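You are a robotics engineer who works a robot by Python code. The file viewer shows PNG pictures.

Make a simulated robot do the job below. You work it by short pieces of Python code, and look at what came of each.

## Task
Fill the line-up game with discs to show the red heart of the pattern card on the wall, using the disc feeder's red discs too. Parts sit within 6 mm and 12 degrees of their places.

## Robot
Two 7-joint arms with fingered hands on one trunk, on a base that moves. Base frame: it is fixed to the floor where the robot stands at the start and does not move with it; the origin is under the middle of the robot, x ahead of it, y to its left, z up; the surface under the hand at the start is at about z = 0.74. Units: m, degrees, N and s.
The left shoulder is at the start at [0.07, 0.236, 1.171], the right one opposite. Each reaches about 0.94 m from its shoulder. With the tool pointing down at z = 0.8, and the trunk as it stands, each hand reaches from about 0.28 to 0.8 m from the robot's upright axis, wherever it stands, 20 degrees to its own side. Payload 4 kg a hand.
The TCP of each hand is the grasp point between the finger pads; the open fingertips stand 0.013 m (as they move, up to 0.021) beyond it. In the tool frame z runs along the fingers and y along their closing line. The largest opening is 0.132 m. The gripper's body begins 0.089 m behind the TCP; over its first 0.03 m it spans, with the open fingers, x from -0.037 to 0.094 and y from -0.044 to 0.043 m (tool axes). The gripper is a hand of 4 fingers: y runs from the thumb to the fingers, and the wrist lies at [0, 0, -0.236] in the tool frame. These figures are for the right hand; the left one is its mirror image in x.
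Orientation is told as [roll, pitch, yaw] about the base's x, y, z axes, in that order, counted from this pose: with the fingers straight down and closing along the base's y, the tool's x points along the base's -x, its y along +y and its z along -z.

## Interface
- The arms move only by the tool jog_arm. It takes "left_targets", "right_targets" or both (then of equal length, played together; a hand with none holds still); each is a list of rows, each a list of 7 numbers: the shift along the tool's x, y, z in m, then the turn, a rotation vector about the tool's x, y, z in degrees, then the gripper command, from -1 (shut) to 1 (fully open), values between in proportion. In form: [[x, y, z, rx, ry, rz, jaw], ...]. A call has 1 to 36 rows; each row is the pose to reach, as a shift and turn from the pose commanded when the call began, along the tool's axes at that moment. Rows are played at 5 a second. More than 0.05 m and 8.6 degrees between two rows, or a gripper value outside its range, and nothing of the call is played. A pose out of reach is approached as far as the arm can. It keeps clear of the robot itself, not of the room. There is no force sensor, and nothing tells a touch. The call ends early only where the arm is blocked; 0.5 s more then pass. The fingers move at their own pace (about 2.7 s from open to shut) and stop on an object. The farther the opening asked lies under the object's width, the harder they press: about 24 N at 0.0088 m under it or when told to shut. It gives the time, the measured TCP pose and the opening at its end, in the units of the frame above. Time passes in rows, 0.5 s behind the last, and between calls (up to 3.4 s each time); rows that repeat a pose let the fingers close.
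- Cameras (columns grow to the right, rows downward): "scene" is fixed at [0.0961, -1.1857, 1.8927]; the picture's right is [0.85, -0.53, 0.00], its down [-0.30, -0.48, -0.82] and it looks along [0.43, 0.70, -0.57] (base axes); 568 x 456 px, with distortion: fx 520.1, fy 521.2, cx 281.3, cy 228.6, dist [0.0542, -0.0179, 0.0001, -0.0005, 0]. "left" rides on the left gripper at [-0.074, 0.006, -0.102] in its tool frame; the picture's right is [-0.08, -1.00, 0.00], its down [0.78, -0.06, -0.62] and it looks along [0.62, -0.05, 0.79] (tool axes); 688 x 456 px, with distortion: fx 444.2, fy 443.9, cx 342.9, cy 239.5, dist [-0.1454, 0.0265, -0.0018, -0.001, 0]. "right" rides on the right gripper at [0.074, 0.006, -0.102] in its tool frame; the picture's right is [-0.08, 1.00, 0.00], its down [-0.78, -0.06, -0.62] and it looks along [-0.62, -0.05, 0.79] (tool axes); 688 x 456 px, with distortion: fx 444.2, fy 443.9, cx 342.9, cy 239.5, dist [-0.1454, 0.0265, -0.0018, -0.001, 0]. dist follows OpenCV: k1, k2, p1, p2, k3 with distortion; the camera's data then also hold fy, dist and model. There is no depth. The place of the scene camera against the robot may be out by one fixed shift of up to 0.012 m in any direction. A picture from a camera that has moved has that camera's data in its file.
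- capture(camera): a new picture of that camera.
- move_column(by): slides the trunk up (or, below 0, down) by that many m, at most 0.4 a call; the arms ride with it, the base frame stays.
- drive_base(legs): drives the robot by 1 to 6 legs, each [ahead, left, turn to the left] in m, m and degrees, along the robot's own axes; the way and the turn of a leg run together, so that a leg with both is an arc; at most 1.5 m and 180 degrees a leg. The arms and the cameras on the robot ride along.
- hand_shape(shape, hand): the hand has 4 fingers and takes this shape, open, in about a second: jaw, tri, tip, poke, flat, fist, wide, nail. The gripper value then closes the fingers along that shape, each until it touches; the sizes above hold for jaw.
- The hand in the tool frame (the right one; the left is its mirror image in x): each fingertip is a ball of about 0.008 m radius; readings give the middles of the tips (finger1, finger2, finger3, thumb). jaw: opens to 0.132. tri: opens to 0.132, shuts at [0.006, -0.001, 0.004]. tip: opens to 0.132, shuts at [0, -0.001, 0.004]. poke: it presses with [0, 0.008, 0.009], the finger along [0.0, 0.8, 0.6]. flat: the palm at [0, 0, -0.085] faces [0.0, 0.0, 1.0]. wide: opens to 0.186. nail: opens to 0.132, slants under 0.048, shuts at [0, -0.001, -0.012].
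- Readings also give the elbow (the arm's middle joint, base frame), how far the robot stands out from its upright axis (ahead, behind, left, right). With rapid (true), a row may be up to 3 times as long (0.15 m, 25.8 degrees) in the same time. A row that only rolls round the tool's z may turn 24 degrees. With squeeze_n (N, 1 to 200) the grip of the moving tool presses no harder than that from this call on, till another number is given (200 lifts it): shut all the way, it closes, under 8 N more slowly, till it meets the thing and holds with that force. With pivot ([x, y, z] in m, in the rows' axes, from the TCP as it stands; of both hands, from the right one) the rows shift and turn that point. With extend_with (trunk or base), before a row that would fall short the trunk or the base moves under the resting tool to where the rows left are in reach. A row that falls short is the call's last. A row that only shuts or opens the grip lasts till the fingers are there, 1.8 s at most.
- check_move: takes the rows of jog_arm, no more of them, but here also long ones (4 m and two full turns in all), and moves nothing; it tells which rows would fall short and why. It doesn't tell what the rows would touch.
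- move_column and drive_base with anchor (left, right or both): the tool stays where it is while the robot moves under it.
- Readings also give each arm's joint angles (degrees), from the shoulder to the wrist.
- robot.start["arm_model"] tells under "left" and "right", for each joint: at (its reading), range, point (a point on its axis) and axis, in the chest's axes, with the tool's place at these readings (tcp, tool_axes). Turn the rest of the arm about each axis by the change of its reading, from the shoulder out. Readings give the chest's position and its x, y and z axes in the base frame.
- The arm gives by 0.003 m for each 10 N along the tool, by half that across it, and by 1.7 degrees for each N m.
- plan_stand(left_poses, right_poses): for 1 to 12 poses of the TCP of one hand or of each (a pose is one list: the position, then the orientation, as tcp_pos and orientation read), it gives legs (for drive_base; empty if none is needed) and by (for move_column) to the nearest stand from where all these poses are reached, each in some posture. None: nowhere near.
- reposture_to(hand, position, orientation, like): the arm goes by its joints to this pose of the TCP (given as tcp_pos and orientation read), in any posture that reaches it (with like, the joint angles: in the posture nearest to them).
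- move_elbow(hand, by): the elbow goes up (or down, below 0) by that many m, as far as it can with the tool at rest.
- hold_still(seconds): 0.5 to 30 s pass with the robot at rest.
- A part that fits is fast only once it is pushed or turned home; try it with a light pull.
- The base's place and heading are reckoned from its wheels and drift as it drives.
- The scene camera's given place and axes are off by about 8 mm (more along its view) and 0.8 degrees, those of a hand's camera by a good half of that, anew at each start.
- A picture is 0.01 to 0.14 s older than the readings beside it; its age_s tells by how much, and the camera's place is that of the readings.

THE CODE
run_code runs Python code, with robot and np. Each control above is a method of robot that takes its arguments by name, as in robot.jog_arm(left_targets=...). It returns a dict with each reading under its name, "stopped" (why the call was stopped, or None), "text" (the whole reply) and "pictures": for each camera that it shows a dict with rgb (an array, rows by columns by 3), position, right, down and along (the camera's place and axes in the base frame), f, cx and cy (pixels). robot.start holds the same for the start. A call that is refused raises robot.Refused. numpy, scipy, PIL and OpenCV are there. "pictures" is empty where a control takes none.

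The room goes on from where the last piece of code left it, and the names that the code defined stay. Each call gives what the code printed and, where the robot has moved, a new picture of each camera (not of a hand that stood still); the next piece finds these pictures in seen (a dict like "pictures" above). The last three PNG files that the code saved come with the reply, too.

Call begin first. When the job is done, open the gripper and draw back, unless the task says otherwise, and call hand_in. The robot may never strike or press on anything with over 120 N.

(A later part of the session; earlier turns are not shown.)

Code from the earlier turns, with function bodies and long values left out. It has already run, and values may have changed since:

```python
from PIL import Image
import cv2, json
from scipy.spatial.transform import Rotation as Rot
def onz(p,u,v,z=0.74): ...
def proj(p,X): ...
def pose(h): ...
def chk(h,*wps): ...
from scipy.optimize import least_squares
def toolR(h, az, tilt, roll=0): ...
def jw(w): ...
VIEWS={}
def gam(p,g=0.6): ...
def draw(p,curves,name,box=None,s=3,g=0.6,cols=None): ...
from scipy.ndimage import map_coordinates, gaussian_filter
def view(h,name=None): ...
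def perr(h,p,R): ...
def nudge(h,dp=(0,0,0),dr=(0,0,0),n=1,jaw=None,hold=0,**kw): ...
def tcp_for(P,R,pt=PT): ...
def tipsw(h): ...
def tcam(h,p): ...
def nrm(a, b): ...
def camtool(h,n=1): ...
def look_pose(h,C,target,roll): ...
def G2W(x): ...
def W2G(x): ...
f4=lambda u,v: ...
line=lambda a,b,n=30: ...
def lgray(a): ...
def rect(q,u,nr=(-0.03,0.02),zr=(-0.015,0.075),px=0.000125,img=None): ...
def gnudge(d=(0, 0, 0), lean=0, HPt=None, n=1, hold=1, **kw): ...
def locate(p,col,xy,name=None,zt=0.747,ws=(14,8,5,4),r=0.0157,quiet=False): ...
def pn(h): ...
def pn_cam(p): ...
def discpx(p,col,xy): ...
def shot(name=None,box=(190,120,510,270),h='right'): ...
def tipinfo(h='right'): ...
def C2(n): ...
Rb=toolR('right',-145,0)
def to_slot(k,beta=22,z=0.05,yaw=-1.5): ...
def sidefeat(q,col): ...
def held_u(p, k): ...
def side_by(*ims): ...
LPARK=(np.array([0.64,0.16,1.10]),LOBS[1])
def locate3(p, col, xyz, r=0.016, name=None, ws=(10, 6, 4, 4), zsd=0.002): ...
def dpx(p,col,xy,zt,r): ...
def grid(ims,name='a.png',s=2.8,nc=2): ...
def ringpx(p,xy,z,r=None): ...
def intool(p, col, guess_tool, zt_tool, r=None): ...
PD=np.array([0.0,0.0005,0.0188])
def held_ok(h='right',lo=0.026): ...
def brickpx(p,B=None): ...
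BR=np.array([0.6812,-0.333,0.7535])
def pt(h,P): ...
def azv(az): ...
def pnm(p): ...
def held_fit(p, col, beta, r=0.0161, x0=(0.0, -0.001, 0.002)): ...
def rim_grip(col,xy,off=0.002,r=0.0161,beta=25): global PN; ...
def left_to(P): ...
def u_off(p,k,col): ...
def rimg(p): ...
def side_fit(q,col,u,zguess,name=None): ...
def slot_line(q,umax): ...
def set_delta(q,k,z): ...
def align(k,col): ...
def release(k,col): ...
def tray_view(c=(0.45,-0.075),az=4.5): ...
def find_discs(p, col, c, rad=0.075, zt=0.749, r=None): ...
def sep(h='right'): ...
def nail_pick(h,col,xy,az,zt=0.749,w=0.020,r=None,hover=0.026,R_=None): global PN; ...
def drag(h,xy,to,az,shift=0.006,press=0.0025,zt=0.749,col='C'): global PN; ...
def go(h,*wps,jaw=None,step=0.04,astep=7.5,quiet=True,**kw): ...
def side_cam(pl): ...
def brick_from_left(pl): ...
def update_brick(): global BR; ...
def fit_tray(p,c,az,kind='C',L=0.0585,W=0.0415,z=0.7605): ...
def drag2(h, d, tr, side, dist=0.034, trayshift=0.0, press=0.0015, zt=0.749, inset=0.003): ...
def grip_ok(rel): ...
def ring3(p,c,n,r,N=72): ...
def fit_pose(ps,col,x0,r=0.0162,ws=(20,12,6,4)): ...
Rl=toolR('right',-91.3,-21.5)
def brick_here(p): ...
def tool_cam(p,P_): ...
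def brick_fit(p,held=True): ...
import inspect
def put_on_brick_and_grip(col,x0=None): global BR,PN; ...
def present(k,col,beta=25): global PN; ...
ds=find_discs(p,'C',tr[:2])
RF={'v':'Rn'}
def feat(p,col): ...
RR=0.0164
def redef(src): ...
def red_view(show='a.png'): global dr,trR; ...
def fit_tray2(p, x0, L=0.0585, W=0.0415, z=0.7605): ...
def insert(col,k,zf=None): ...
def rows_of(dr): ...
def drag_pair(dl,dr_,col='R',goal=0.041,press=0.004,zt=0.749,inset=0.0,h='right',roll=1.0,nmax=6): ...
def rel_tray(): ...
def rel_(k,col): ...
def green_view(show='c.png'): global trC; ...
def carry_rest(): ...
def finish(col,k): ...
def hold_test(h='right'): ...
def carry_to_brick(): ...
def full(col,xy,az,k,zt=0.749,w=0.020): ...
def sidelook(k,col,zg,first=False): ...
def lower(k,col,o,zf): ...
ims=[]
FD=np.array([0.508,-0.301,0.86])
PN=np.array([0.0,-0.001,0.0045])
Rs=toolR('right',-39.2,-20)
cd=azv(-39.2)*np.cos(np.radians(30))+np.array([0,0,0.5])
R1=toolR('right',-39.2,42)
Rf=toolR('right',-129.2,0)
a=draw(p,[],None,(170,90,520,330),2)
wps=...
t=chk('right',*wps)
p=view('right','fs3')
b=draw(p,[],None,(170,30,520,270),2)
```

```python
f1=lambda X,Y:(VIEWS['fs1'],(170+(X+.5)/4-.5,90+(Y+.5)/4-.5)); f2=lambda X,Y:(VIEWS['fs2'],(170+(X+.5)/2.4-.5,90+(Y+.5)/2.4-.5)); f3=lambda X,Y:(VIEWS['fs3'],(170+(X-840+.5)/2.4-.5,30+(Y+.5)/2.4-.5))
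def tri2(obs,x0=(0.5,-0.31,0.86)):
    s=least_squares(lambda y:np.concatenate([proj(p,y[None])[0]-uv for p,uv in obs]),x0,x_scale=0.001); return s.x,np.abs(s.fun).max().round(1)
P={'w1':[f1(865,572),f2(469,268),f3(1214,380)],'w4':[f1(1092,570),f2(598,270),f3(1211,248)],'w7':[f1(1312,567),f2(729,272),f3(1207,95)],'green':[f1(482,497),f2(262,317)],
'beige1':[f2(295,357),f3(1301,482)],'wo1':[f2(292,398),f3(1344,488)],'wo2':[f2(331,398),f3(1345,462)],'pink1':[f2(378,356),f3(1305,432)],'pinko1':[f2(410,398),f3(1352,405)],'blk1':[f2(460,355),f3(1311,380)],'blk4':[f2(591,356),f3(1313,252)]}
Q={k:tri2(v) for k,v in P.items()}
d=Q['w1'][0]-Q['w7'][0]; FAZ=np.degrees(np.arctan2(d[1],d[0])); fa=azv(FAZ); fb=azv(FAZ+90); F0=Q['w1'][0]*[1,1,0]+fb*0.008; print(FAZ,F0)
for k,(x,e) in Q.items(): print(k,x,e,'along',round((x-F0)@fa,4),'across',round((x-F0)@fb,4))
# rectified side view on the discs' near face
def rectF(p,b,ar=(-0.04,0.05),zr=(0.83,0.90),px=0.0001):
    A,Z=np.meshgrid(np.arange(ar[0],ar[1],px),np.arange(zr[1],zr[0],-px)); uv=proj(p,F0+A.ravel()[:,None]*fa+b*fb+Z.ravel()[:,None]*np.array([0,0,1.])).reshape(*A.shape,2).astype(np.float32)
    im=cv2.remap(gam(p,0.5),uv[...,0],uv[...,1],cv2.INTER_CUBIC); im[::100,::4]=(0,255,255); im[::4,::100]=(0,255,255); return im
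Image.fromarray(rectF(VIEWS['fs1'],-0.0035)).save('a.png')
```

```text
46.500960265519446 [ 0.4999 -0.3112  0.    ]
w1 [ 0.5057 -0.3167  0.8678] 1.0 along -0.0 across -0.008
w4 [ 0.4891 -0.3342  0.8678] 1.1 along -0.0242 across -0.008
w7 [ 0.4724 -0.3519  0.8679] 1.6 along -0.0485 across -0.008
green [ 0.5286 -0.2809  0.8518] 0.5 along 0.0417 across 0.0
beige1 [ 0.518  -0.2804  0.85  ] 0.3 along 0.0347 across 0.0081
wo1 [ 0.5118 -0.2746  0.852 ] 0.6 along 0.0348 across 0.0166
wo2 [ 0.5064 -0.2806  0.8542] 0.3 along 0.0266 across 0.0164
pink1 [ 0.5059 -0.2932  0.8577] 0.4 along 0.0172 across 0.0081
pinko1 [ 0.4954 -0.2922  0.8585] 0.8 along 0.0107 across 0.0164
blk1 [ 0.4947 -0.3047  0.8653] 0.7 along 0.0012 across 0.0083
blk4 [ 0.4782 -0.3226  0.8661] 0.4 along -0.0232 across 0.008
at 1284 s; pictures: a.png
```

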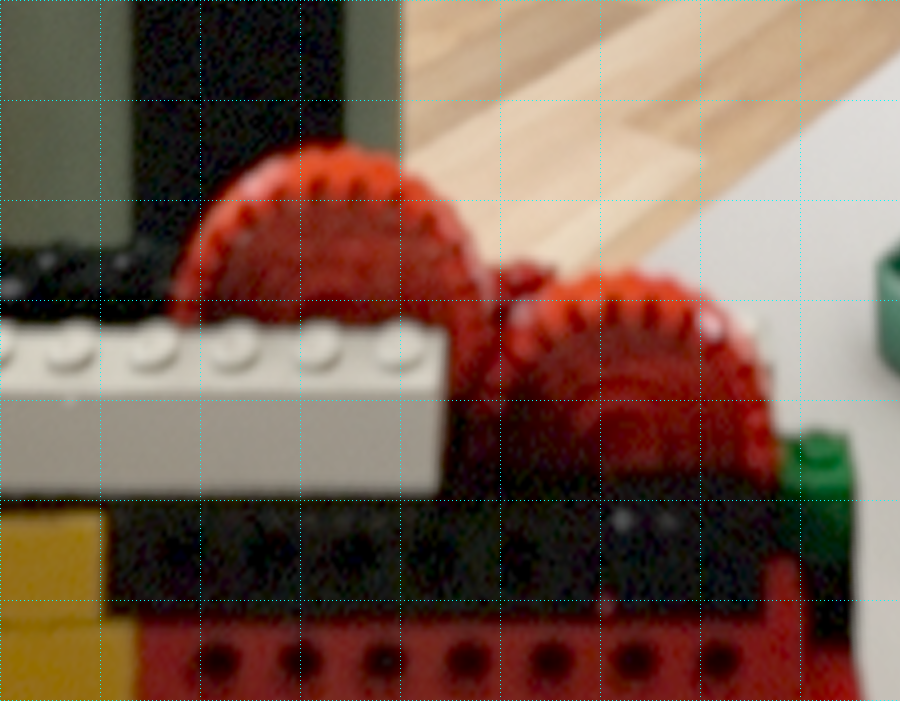

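```python
Rf=toolR('right',FAZ-180,0); PN=np.array([0.0,-0.001,0.0045])
def feeder_b(p,a,z):
    # across-offset of the red strip at the disc's top, from its two edges
    bs=np.arange(-0.009,0.009,0.0001); out=[]; F=feat(p,'R')
    for da in np.linspace(-0.007,0.007,15):
        zz=z-0.016+np.sqrt(0.016**2-da**2); uv=proj(p,F0+(a+da)*fa+bs[:,None]*fb+[0,0,zz]); v=map_coordinates(F,[uv[:,1],uv[:,0]],order=1); j=np.nonzero(v>0.5*np.percentile(v,90))[0]; out.append((bs[j[0]],bs[j[-1]]))
    out=np.array(out); return float(np.median(out.mean(1))),float(np.median(out[:,1]-out[:,0]))
def fshow(p,a,z,b):
    c=F0+a*fa+b*fb+[0,0,z]; return draw(p,[proj(p,c+np.linspace(-0.012,0.012,13)[:,None]*fa),proj(p,c+np.linspace(-0.012,0.012,13)[:,None]*fb),proj(p,pn_cam(p)[None])],None,(245,130,445,290),3,cols=[(0,255,255),(0,255,255),(255,0,255)])
UA,UZ=-0.0068,0.882
go('right',(tcp_for(F0+UA*fa+[0,0,0.895],Rf,PN),Rf,0.01),jaw=jw(0.007),quiet=True); nudge('right',hold=4,squeeze_n=2); tipinfo()
nudge('right',jaw=jw(0.02),hold=3)
p=view('right'); b,th=feeder_b(p,UA,UZ); c=pn_cam(p); print('disc across',b,th,'pinch along',(c-F0)@fa,'across',(c-F0)@fb,'z',c[2])
Image.fromarray(fshow(p,UA,UZ,b)).save('a.png')
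```

```text
w 0.0078 sep 0.0234 f [-0.0007  0.009   0.005 ] t [-0.0004 -0.0144  0.0028] spare 0.1008 pn [ 0.4947 -0.3161  0.8935]
disc across 0.0008499999999999411 0.005999999999999964 pinch along -0.00506478256314222 across 0.0005703817663348789 z 0.8932926375264242
at 1288 s; pictures: scene, right, a.png
```

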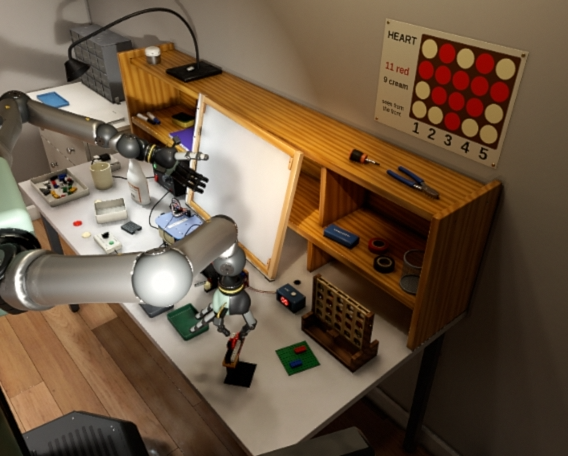

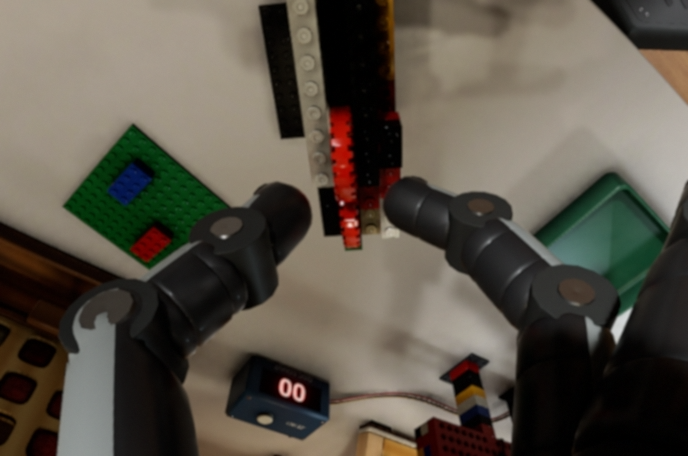

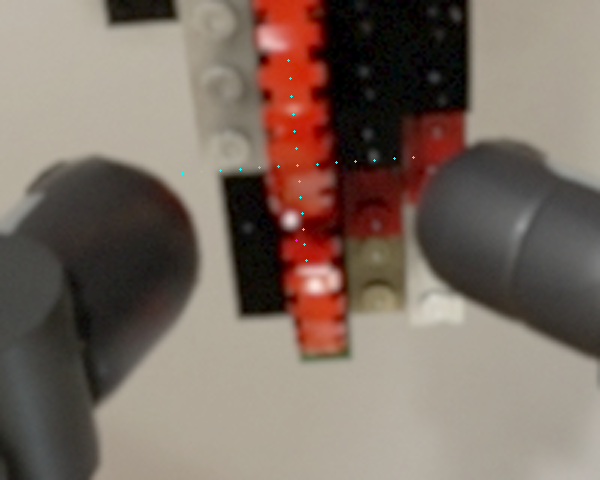

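```python
Rf2=Rot.from_rotvec(fa*3,degrees=True).as_matrix()@Rf; PN=np.array([0.0,-0.0008,0.004])
def feeder_down(a,ztop,zp):
    ims=[]
    go('right',(tcp_for(F0+a*fa+0.0008*fb+[0,0,zp+0.008],Rf2,PN),Rf2,0.006),quiet=True)
    for it in range(4):
        p=view('right'); b,th=feeder_b(p,a0_,ztop); c=pn_cam(p); d=np.array([a-(c-F0)@fa,b-(c-F0)@fb,zp-0.5*(c[2]+pn('right')[2])]); print('  disc across',round(b,4),round(th,4),'err',d)
        if abs(d[1])<0.0008 and abs(d[0])<0.002 and abs(d[2])<0.0012: break
        nudge('right',(d[0]*fa*0.7+d[1]*fb+[0,0,d[2]*(0.85 if it==0 else 0.7)]),n=3 if it==0 else 1,hold=1)
    return [fshow(p,a0_,ztop,b)]
a0_=UA; ims=feeder_down(UA+0.001,UZ,0.8778)
nudge('right',jaw=jw(0.012),hold=3,squeeze_n=2); nudge('right',jaw=-1.0,hold=3); tipinfo(); p=view('right'); ims.append(fshow(p,UA,UZ,0.0008)); grid(ims,s=1.0)
```

```text
disc across 0.0 0.0067 err [-0.0014 -0.0003 -0.0089]
  disc across -0.0001 0.0065 err [0.0011 0.0004 0.0001]
   w 0.0032 sep 0.0207 f [0.0001 0.0092 0.0051] t [-0.0008 -0.0115  0.0037] spare 0.0957 pn [ 0.4957 -0.3146  0.8788]
at 1293 s; pictures: scene, right, a.png
```

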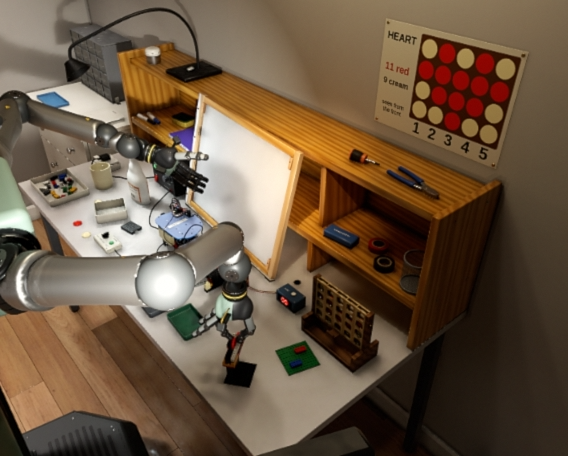

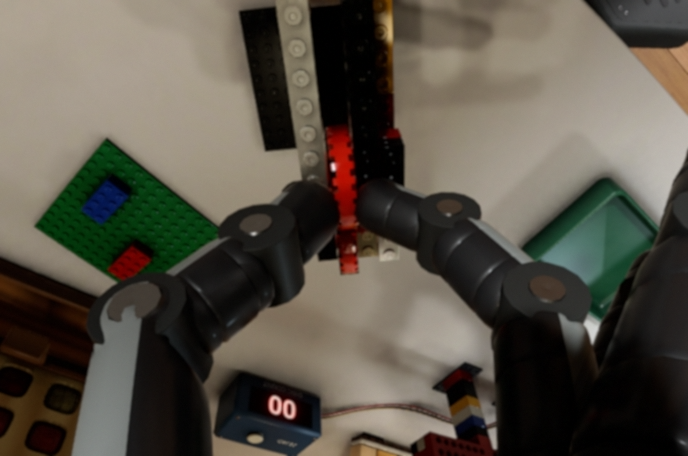

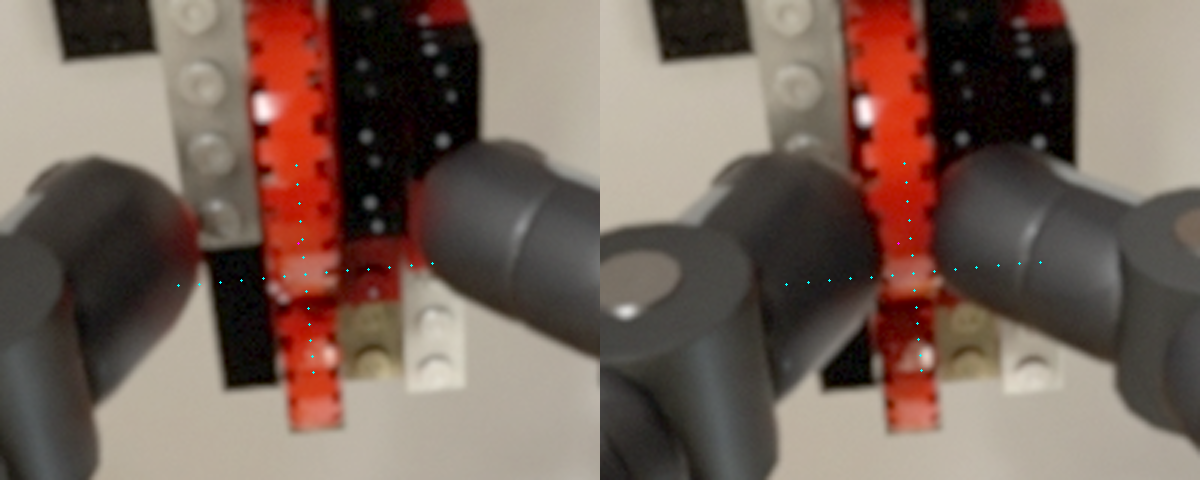

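```python
def fcheck(p):
    pts=np.array([Q[k][0] for k in ('w1','w4','w7','green','wo1')]); return draw(p,[proj(p,pts)],None,(220,0,470,300),2)
nudge('right',[0,0,0.006],n=4,hold=1); p=view('right'); ims=[fcheck(p)]; tipinfo()
assert sep('right')>0.019
nudge('right',[0,0,0.008],n=4,hold=1); p=view('right'); ims.append(fcheck(p)); tipinfo()
grid(ims,s=1.0)
```

```text
w 0.0032 sep 0.0207 f [0.0001 0.0092 0.0051] t [-0.0008 -0.0115  0.0037] spare 0.0937 pn [ 0.4962 -0.3142  0.8859]
   w 0.0032 sep 0.0207 f [0.0001 0.0092 0.0051] t [-0.0008 -0.0115  0.0037] spare 0.0937 pn [ 0.4956 -0.3146  0.8929]
at 1295 s; pictures: scene, right, a.png
```

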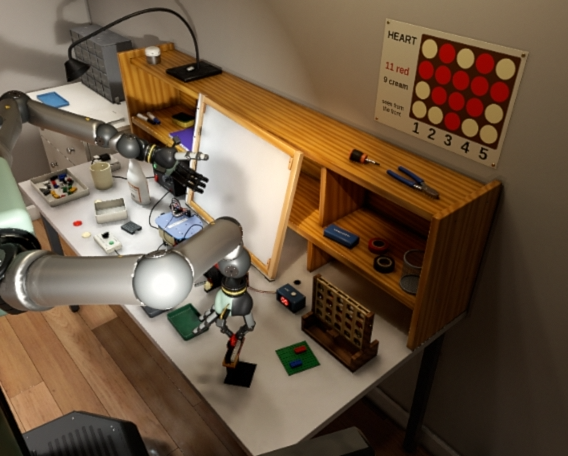

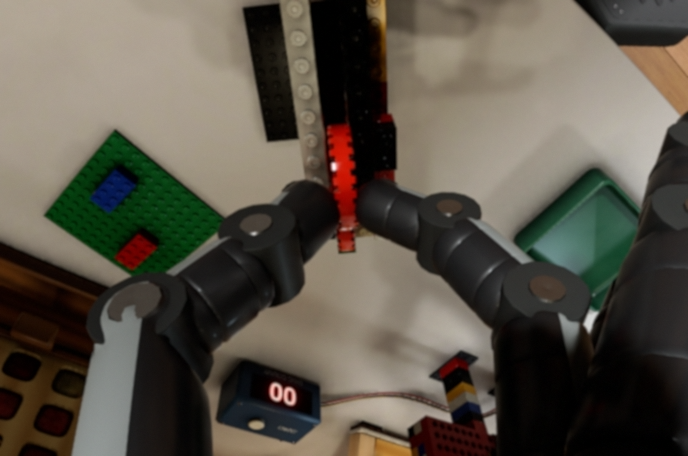

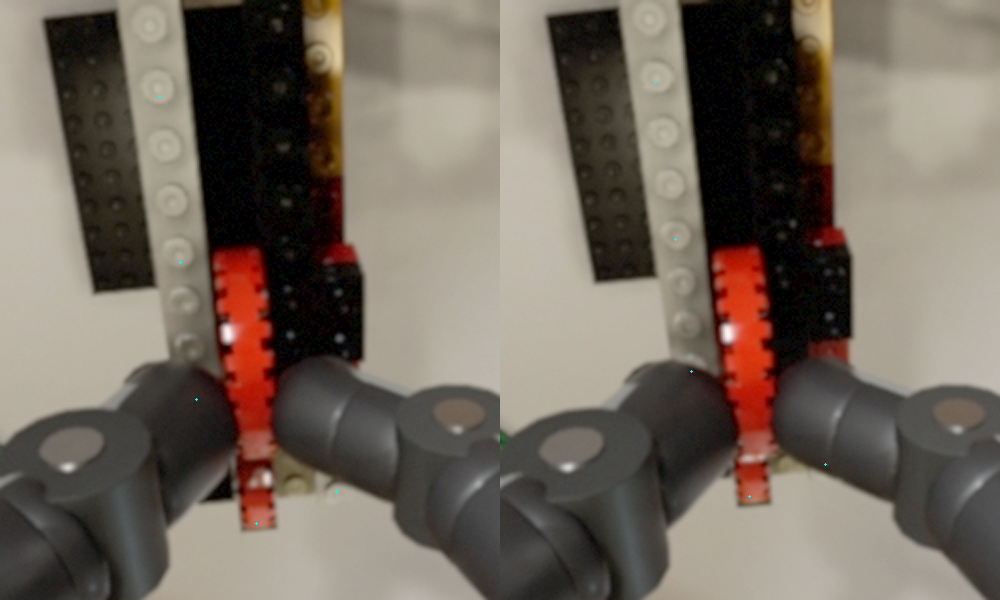

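```python
SP=np.array([0.605,-0.225]); SAZ=-107
def lay_approach(depth,rho=28):
    global Rl
    Ru=toolR('right',SAZ,0); Rl=Rot.from_rotvec(azv(SAZ+180)*rho,degrees=True).as_matrix()@Ru
    p0,R_=pose('right'); zp=0.74+depth*np.cos(np.radians(rho-3))+0.0035*np.sin(np.radians(rho-3))
    wps=[(tcp_for([*pn('right')[:2],0.93],R_,PN),R_,0.008),(tcp_for([*SP,0.925],Ru,PN),Ru),(tcp_for([*SP,0.83],Rl,PN),Rl),(tcp_for([*SP,zp+0.008],Rl,PN),Rl,0.012)]
    t=chk('right',*wps); print(t); assert t.startswith('every')
    go('right',*wps,step=0.02,astep=5,quiet=True); tipinfo(); return zp
zp=lay_approach(0.028); p=view('right'); print(zp,pn_cam(p))
```

```text
right hand would fall short: row 9, 10, 11, 12, 13, 14 (row 9: joint 3 at its end (1 is at the shoulder); short by 0.018 m and 5.0 degrees; another posture of the arm reaches the last pose; with extend_with the robot looks for a place from which the rows are in reach)
right fingertips at the last pose, as now bent (base frame): [[0.522, -0.224, 0.827], [0.595, -0.223, 0.779], [0.536, -0.181, 0.827], [0.614, -0.229, 0.77]]
Traceback (most recent call last):
  File "code154", line 9, in <module>
    zp=lay_approach(0.028); p=view('right'); print(zp,pn_cam(p))
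  File "code154", line 7, in lay_approach
    t=chk('right',*wps); print(t); assert t.startswith('every')
                                          ~~~~~~~~~~~~^^^^^^^^^
AssertionError
at 1295 s; pictures: scene
```

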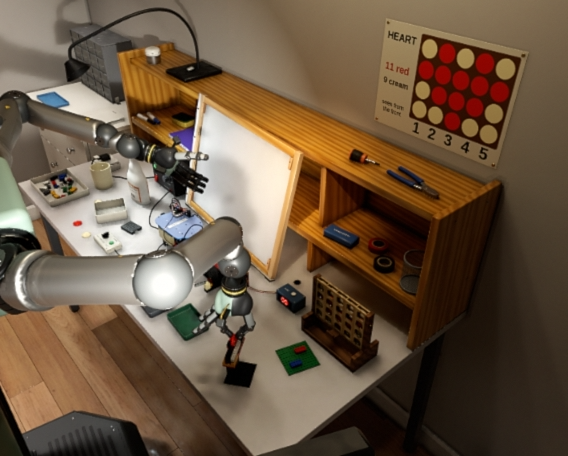

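```python
SP=np.array([0.613,-0.247])
def lay_wps(depth,rho,SAZ):
    Ru=toolR('right',SAZ,0); Rl=Rot.from_rotvec(azv(SAZ+180)*rho,degrees=True).as_matrix()@Ru
    p0,R_=pose('right'); zp=0.74+depth*np.cos(np.radians(rho-3))+0.0035*np.sin(np.radians(rho-3)); Rm=toolR('right',-70,0)
    return [(tcp_for([*pn('right')[:2],0.93],R_,PN),R_,0.008),(tcp_for([0.55,-0.29,0.935],Rm,PN),Rm),(tcp_for([*SP,0.925],Ru,PN),Ru),(tcp_for([*SP,0.83],Rl,PN),Rl),(tcp_for([*SP,zp+0.008],Rl,PN),Rl,0.012)],zp,Rl
for saz in (15,0,-20):
    w,zp,Rl=lay_wps(0.028,27,saz); print(saz,chk('right',*w))
# where the machine arm's end is, from two views
pl=view('left'); print(proj(pl,np.array([[0.64,-0.10,0.875],[0.64,-0.12,0.875],[0.62,-0.10,0.875]])))
print(onz(pl,243,277,0.87) if True else 0)
```

```text
15 every row is in reach
right fingertips at the last pose, as now bent (base frame): [[0.656, -0.32, 0.826], [0.615, -0.258, 0.779], [0.611, -0.331, 0.826], [0.61, -0.238, 0.77]]
0 every row is in reach
right fingertips at the last pose, as now bent (base frame): [[0.636, -0.328, 0.826], [0.613, -0.258, 0.779], [0.59, -0.328, 0.826], [0.613, -0.238, 0.77]]
-20 every row is in reach
right fingertips at the last pose, as now bent (base frame): [[0.607, -0.331, 0.826], [0.609, -0.257, 0.779], [0.564, -0.315, 0.826], [0.616, -0.239, 0.77]]
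[[247.1906 280.5792]
 [258.4739 281.1021]
 [247.2421 300.2551]]
[ 0.6438 -0.0996  0.87  ]
at 1295 s; pictures: scene
```

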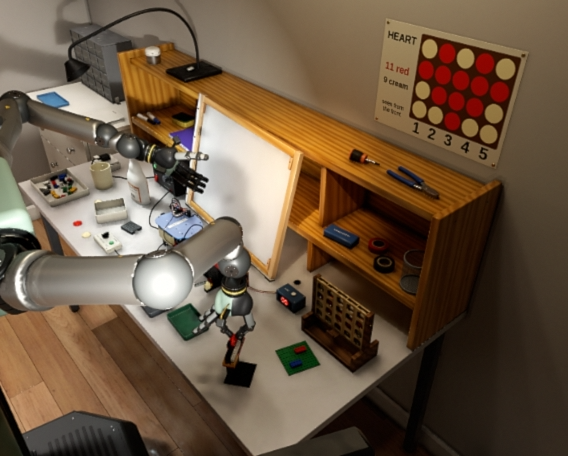

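```python
SAZ=10
w,zp,Rl=lay_wps(0.028,27,SAZ)
go('right',*w[:3],step=0.02,astep=7,quiet=True); tipinfo(); assert sep('right')>0.019
go('right',*w[3:],step=0.018,astep=5,quiet=True); tipinfo(); p=view('right'); print(zp,pn_cam(p))
```

```text
w 0.0032 sep 0.0207 f [0.0001 0.0092 0.0051] t [-0.0008 -0.0115  0.0037] spare 0.0937 pn [ 0.6116 -0.2468  0.9246]
   w 0.0032 sep 0.0207 f [0.0001 0.0092 0.0051] t [-0.0008 -0.0115  0.0037] spare 0.0937 pn [ 0.6139 -0.2456  0.7742]
0.7670028510647582 [ 0.6132 -0.2482  0.7741]
at 1304 s; pictures: scene, right
```

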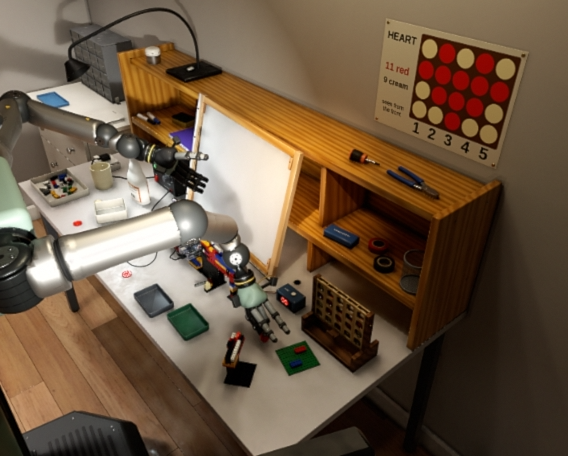

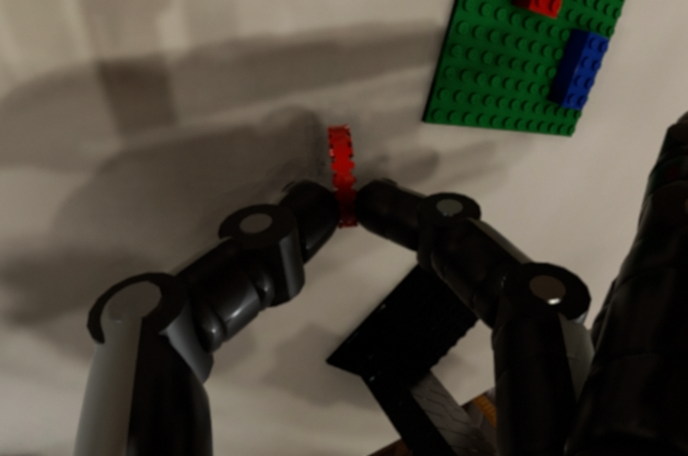

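```python
def lay_down(zp):
    c=0.5*(pn_cam(view('right'))[2]+pn('right')[2]); nudge('right',[0,0,zp-0.0008-c],n=4,hold=1); ims=[shot(box=(200,90,500,280))]
    th=azv(SAZ+90)
    nudge('right',th*0.001,jaw=jw(0.02),hold=3); ims.append(shot(box=(200,90,500,280)))
    nudge('right',th*0.006+[0,0,-0.001],n=3,jaw=jw(0.032),hold=2); ims.append(shot(box=(200,90,500,280)))
    nudge('right',th*0.008+[0,0,0.001],n=4,hold=3); ims.append(shot(box=(200,90,500,280)))
    return ims
ims=lay_down(zp); grid(ims,s=2)
```

```text
at 1310 s; pictures: scene, right, a.png
```

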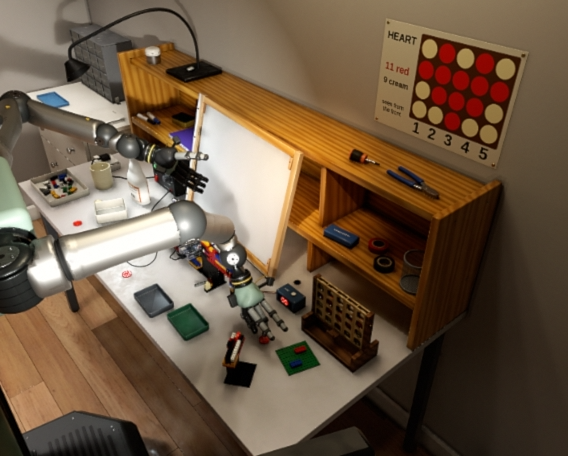

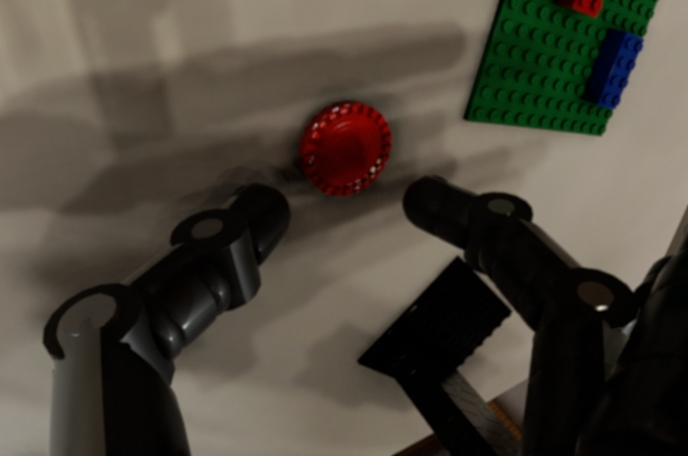

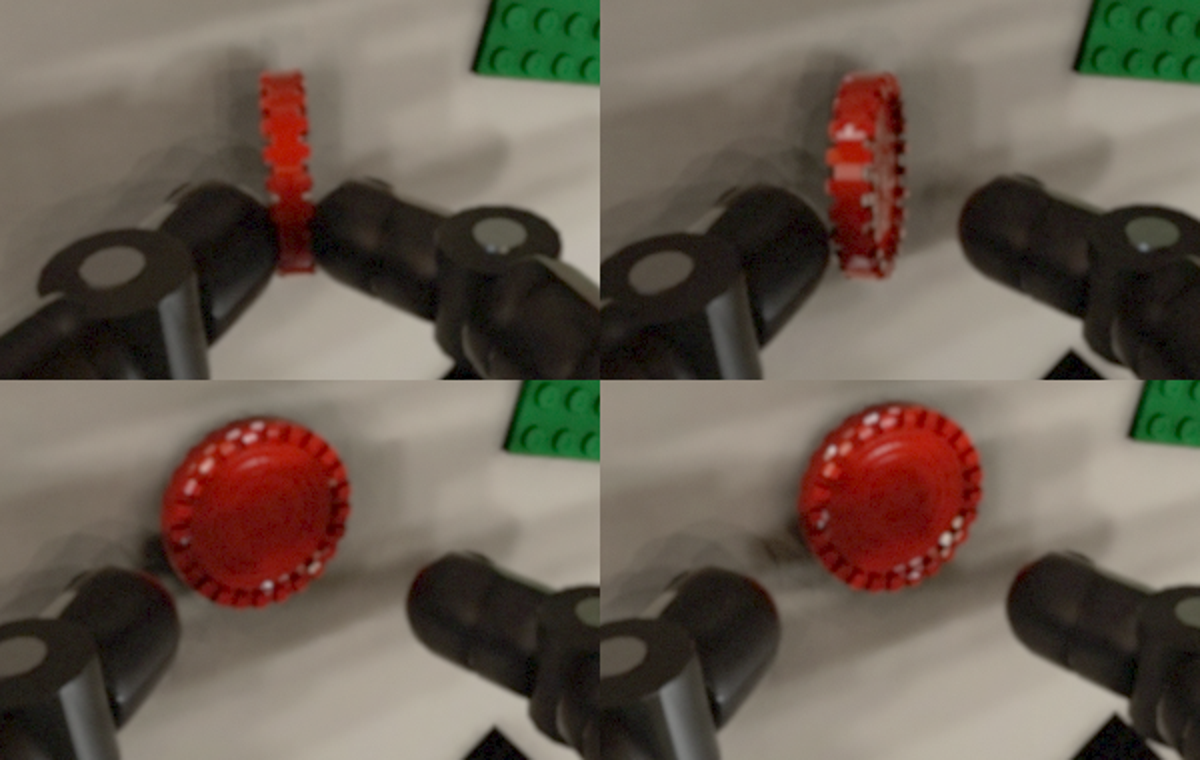

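```python
def from_desk(xy,k,col='R'):
    global PN
    PN=np.array([0.0,-0.0015,0.0138]); p0,R_=pose('right')
    wps=[(p0+[0,0,0.02],R_,0.01),(tcp_for([*xy,0.84],toolR('right',SAZ,0),PN),toolR('right',SAZ,0)),(tcp_for([*xy,0.895],toolR('right',-10,0),PN),toolR('right',-10,0)),(tcp_for([*xy,0.895],toolR('right',-118,0),PN),toolR('right',-118,0))]
    t=chk('right',*wps); assert t.startswith('every'),t
    go('right',*wps,step=0.03,jaw=jw(0.02),quiet=True)
    return desk_pick(xy,k,col)
def desk_pick(xy,k,col='R'):
    RF['v']='R'; ok,ims=nail_pick('right',col,xy,-118,zt=0.747); Image.fromarray(np.hstack(ims)).save('b.png')
    if not ok or not hold_test(): print('pick failed'); return
    p0,R_=pose('right'); w2=[([p0[0],p0[1],0.787],R_,0.01),([0.655,-0.29,0.79],toolR('right',-128,0)),(tcp_for(BR+[0,0,0.022],Rb,PD),Rb,0.012)]
    t=chk('right',*w2); assert t.startswith('every'),t
    go('right',*w2,step=0.014,astep=5,quiet=True); tipinfo(); assert held_ok(),'lost'
    finish(col,k)
p=view('right'); RF['v']='R'; ds=find_discs(p,'R',SP,rad=0.04,zt=0.747,r=RR); print(ds); assert len(ds)==1
from_desk(ds[0],4)
```

```text
[]
Traceback (most recent call last):
  File "code158", line 15, in <module>
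    p=view('right'); RF['v']='R'; ds=find_discs(p,'R',SP,rad=0.04,zt=0.747,r=RR); print(ds); assert len(ds)==1
                                                                                                    ^^^^^^^^^^
AssertionError
at 1310 s; pictures: none, as the robot has not moved
```

```python
x=onz(p,345,150,0.747); x,ok=locate(p,'R',x[:2],zt=0.747,r=RR); print(x,ok)
redef(inspect.getsource(locate).replace("val>0.2","val>(0.1 if col=='R' else 0.2)"))
from_desk(x,4)
```

```text
disc R [ 0.6194 -0.2445] res 0.83 n 58 colour 0.26 True
[ 0.6194 -0.2445] True
  landed [ 0.619  -0.2475  0.744 ] [ 0.6186 -0.2468  0.7438] disc in tool [-0.0011 -0.0017] True sep 0.039
  sep closed 0.0305 lifted 0.0305
  hold test 0.0305 0.0305
   w 0.0132 sep 0.0305 f [-0.0001  0.0144  0.005 ] t [-0.0004 -0.0161  0.0047] spare 0.0917 pn [ 0.6843 -0.3393  0.7811]
  brick [ 0.6837 -0.3376] 0.1 22 err [-0.0013  0.0011 -0.0113]
  brick [ 0.6837 -0.3376] 0.17 15 err [ 0.001   0.0018 -0.0015]
  on brick, off by [ 0.3 -2. ]
  disc [ 0.684  -0.3391  0.7603] 0.76 err [-0.0005 -0.0003 -0.0151] px [342.3088 176.2764] 104.3
  disc [ 0.686  -0.3379  0.7614] 0.73 err [0.0014 0.0015 0.0006] px [345.8019 225.3156] 108.5
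  disc [ 0.6866 -0.3373  0.7606] 0.72 err [0.0012 0.0012 0.0003] px [345.2608 223.8904] 108.6
  disc [ 0.6873 -0.3384  0.7611] 0.84 err [-0.0007 -0.0004  0.0004] px [343.9853 220.2049] 110.5
   w 0.0273 sep 0.0459 f [-0.0001  0.0224  0.0053] t [-0.0001 -0.0235  0.0036] spare 0.0916 pn [ 0.6847 -0.338   0.7675]
  in hand [-0.0026 -0.0015 -0.0015] 0.67
  slot line 0.62 mm from 50 shift [-0.3077 -1.3801]
  side {'n': -0.0009, 'z': 0.0468, 'lean': -5.3865, 'thick': 0.0065, 'len': 0.006} hand [0.0378 0.0014 0.0491]
  side {'n': -0.0005, 'z': 0.0239, 'lean': 1.8055, 'thick': 0.0068, 'len': 0.0069} u 0.0006
  side {'n': 0.0006, 'z': 0.0237, 'lean': -0.6747, 'thick': 0.0073, 'len': 0.0073} u -0.0014
  side {'n': -0.0002, 'z': 0.0224, 'lean': 0.2881, 'thick': 0.0069, 'len': 0.007} u -0.0007
  side {'n': -0.0008, 'z': 0.0184, 'lean': -1.3235, 'thick': 0.0066, 'len': 0.0073}
  side {'n': -0.0002, 'z': 0.0179, 'lean': 0.2844, 'thick': 0.0069, 'len': 0.0074}
  side {'n': 0.0001, 'z': 0.0138, 'lean': -1.9973, 'thick': 0.0068, 'len': 0.0071}
  side {'n': 0.0008, 'z': 0.0069, 'lean': 1.8398, 'thick': 0.0071, 'len': 0.0074}
  tips z [0.0099 0.0106]
   w 0.0281 sep 0.0459 f [-0.0001  0.0224  0.0053] t [-0.0001 -0.0235  0.0036] spare 0.0929 pn [ 0.8038 -0.3995  0.9354]
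at 1362 s; pictures: scene, right, left, b.png, a.png
```

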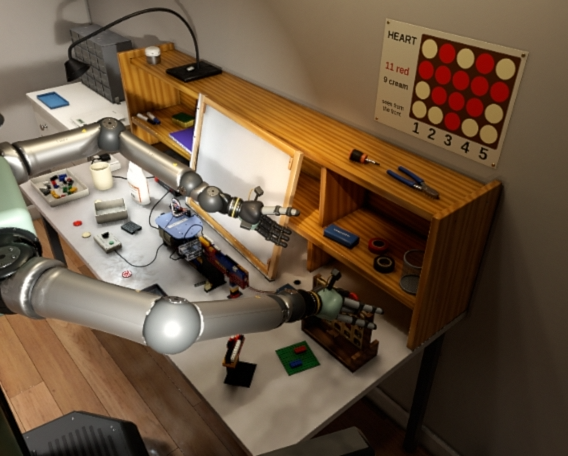

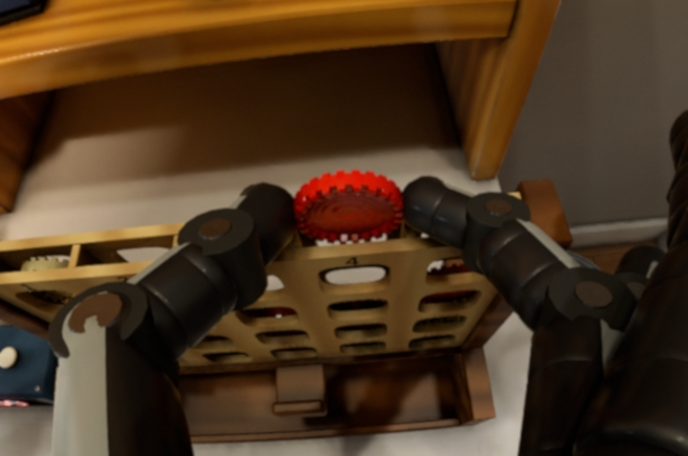

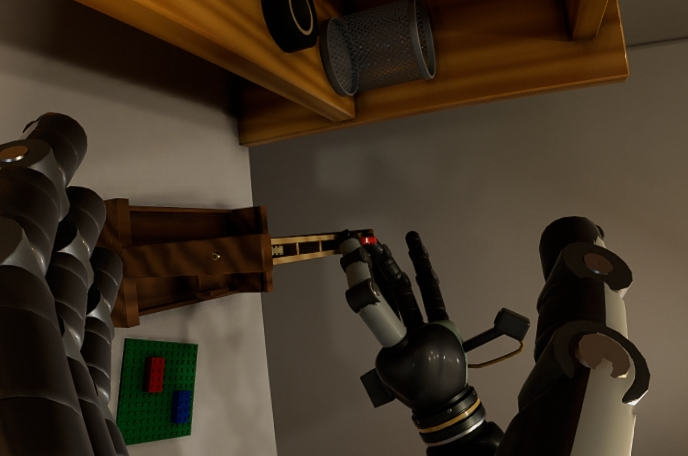

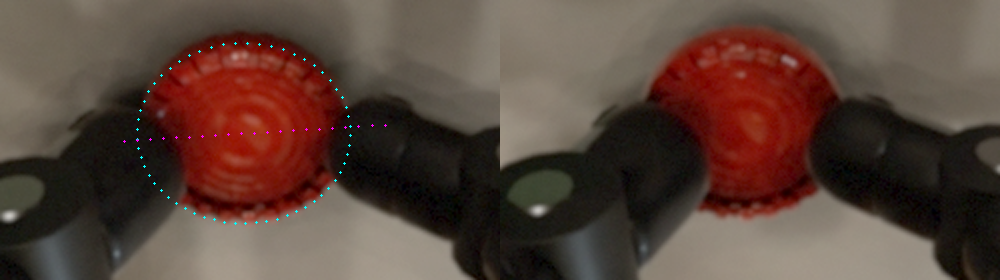

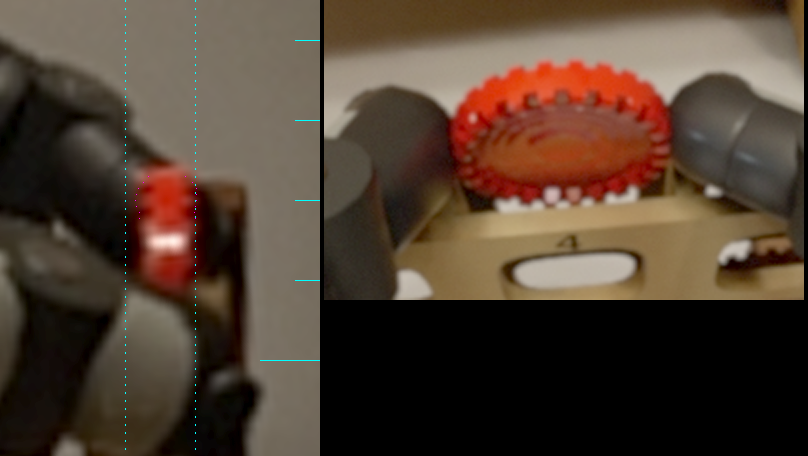

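```python
rel_(4,'R'); left_to(LPARK)
PN=np.array([0.0,-0.0008,0.004]); LA,LZ=0.0218,0.870
wps=[([0.66,-0.33,1.0],toolR('right',-15,35)),(tcp_for([0.55,-0.30,0.96],toolR('right',-80,10),PN),toolR('right',-80,10)),(tcp_for(F0+0.027*fa+[0,0,0.93],Rf2,PN),Rf2),(tcp_for(F0+0.027*fa+[0,0,0.888],Rf2,PN),Rf2,0.012)]
t=chk('right',*wps); print(t); assert t.startswith('every')
go('right',*wps,step=0.03,jaw=jw(0.02),quiet=True); nudge('right',hold=2)
p=view('right'); b,th=feeder_b(p,LA,LZ); c=pn_cam(p); print('disc across',b,th,'pinch along',(c-F0)@fa,'across',(c-F0)@fb,'z',c[2])
ring=F0+LA*fa+[0,0,0.854]+0.016*np.array([np.cos(t)*fa+[0,0,np.sin(t)] for t in np.linspace(0,np.pi,13)])
draw(p,[proj(p,np.array([Q[k][0] for k in Q])),proj(p,ring+0.0035*fb),proj(p,ring-0.0035*fb)],'a.png',(245,20,445,290),4)
```

```text
colour left between the fingers 0.15
  placed {1: ['C', 'C', 'R', 'C'], 2: ['C', 'R', 'R'], 3: ['R', 'R'], 4: ['C', 'R', 'R'], 5: ['C', 'C', 'R']}
  brick shift [ 2.9 -0.9] turn -1.3
every row is in reach
right fingertips at the last pose, as now bent (base frame): [[0.429, -0.24, 0.91], [0.496, -0.271, 0.889], [0.46, -0.206, 0.91], [0.542, -0.315, 0.887]]
disc across -0.0006500000000000498 0.005799999999999965 pinch along 0.025883618083589365 across -0.0009118600194492858 z 0.8876614178746847
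at 1377 s; pictures: scene, right, left, b.png, a.png
```

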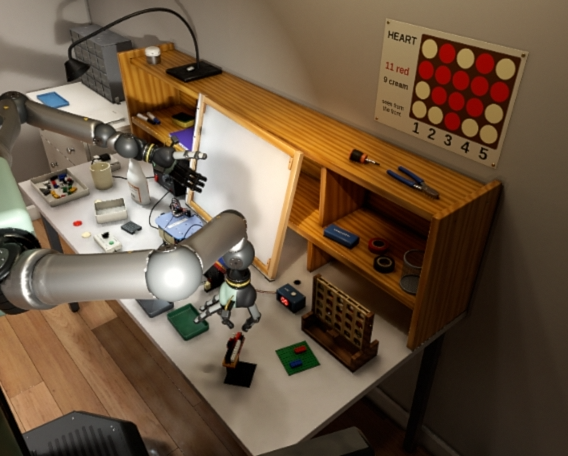

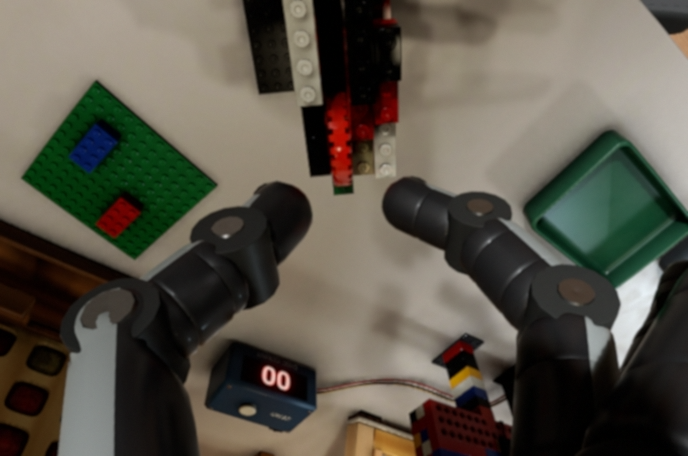

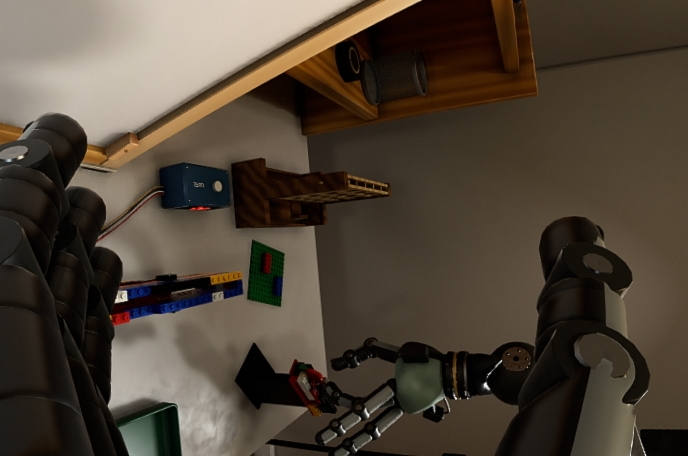

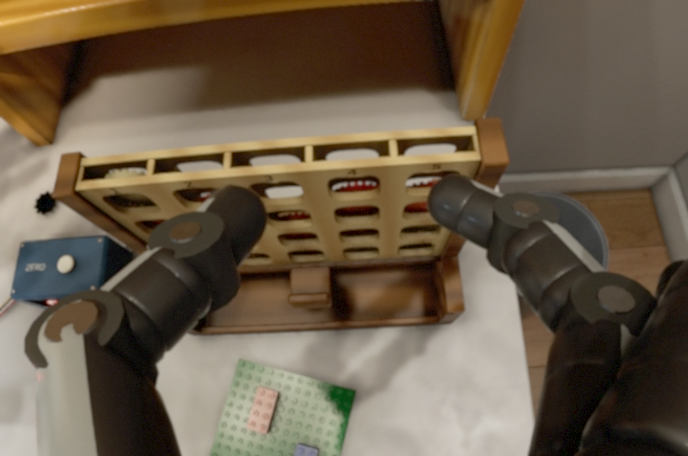

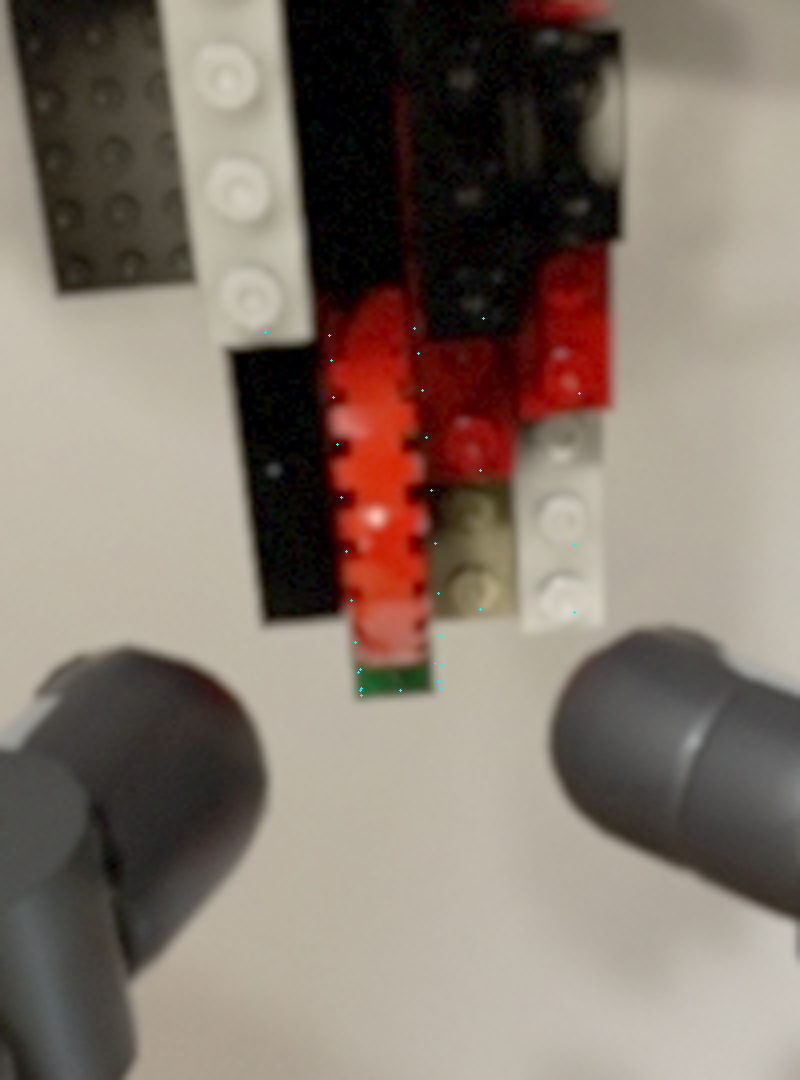

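```python
a0_=LA; ims=feeder_down(0.0258,LZ,0.8648)
nudge('right',jaw=jw(0.012),hold=3,squeeze_n=2); nudge('right',jaw=-1.0,hold=3); tipinfo(); p=view('right'); ims.append(fshow(p,LA,LZ,0.0)); 
assert 0.019<sep('right')<0.024
nudge('right',[0,0,0.006]-fa*0.0005,n=4,hold=1); p=view('right'); ims.append(fshow(p,LA,LZ,0.0)); tipinfo(); grid(ims,s=1.0,nc=3)
```

```text
disc across 0.001 0.0061 err [ 0.0005  0.0006 -0.0082]
  disc across -0.0005 0.006 err [ 0.0005  0.     -0.0005]
   w 0.0025 sep 0.021 f [-0.0006  0.0093  0.0058] t [ 0.     -0.0117  0.0029] spare 0.096 pn [ 0.517  -0.2933  0.866 ]
   w 0.0025 sep 0.021 f [-0.0006  0.0093  0.0058] t [ 0.     -0.0117  0.0029] spare 0.096 pn [ 0.5164 -0.2928  0.8697]
at 1383 s; pictures: scene, right, a.png
```

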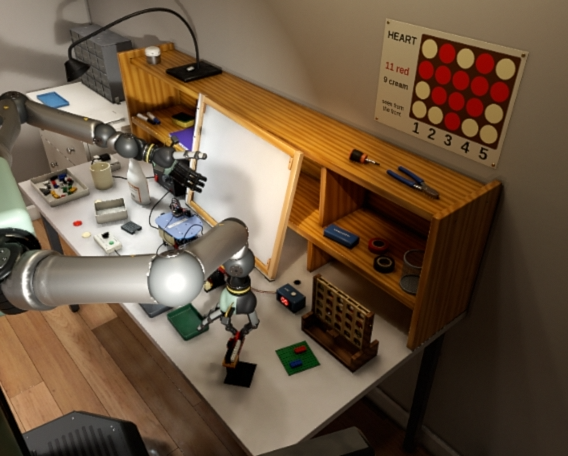

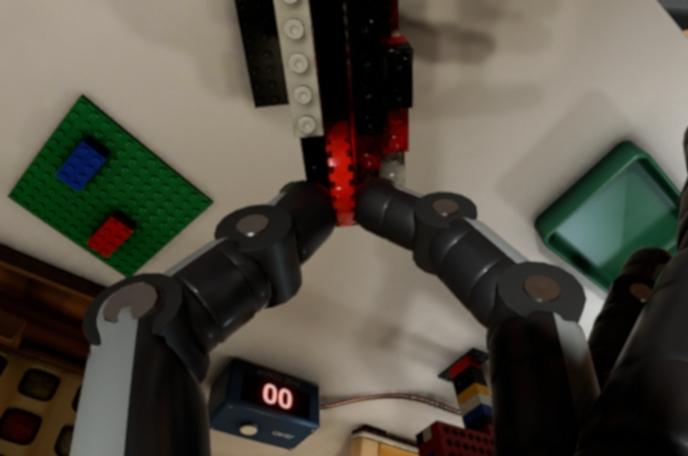

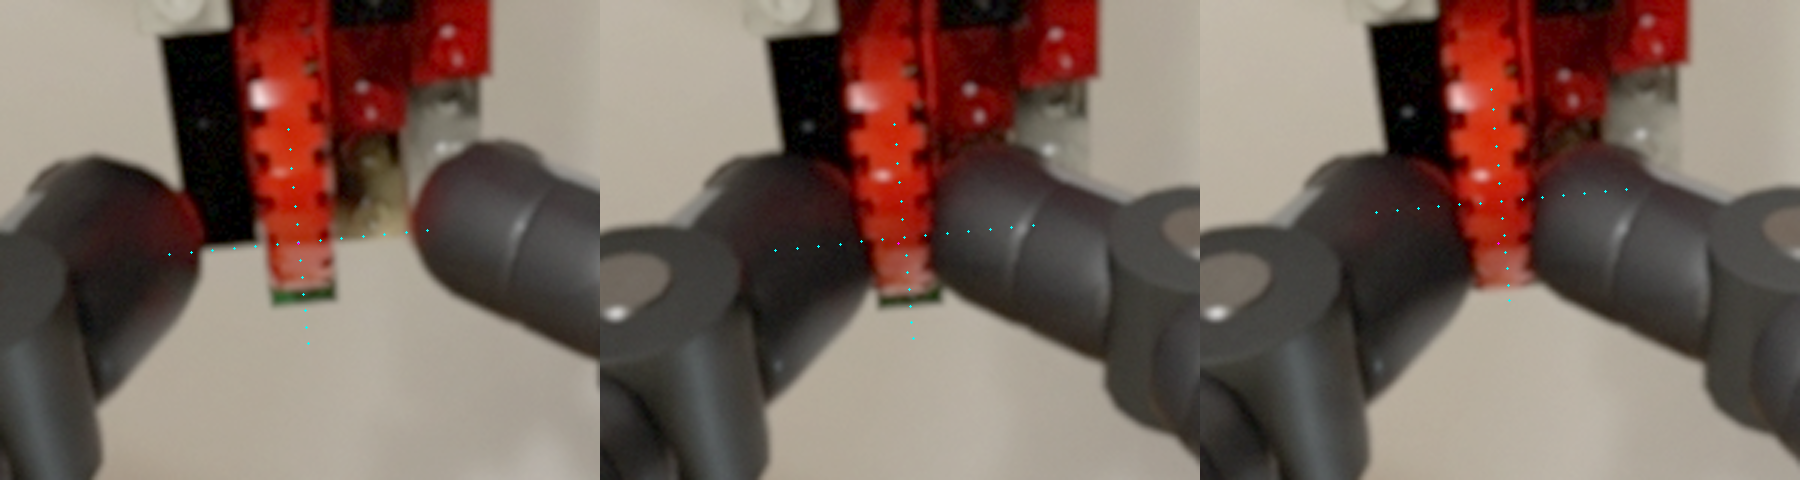

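```python
nudge('right',[0,0,0.012],n=6,hold=1); p=view('right'); a=fcheck(p)
nudge('right',[0,0,0.016],n=5,hold=1); p=view('right'); Image.fromarray(np.hstack([a,fcheck(p)])).save('b.png'); tipinfo(); assert sep('right')>0.019
w,zp,Rl=lay_wps(0.0275,27,SAZ); t=chk('right',*w); assert t.startswith('every'),t
go('right',*w[:3],step=0.02,astep=7,quiet=True); tipinfo(); assert sep('right')>0.019
go('right',*w[3:],step=0.018,astep=5,quiet=True); tipinfo()
ims=lay_down(zp); grid(ims,s=2)
```

```text
w 0.0025 sep 0.021 f [-0.0006  0.0093  0.0058] t [ 0.     -0.0117  0.0029] spare 0.096 pn [ 0.5165 -0.2924  0.8996]
   w 0.0025 sep 0.021 f [-0.0006  0.0093  0.0058] t [ 0.     -0.0117  0.0029] spare 0.096 pn [ 0.6135 -0.2473  0.9246]
   w 0.0025 sep 0.021 f [-0.0006  0.0093  0.0058] t [ 0.     -0.0117  0.0029] spare 0.096 pn [ 0.6155 -0.2473  0.7738]
at 1400 s; pictures: scene, right, b.png, a.png
```

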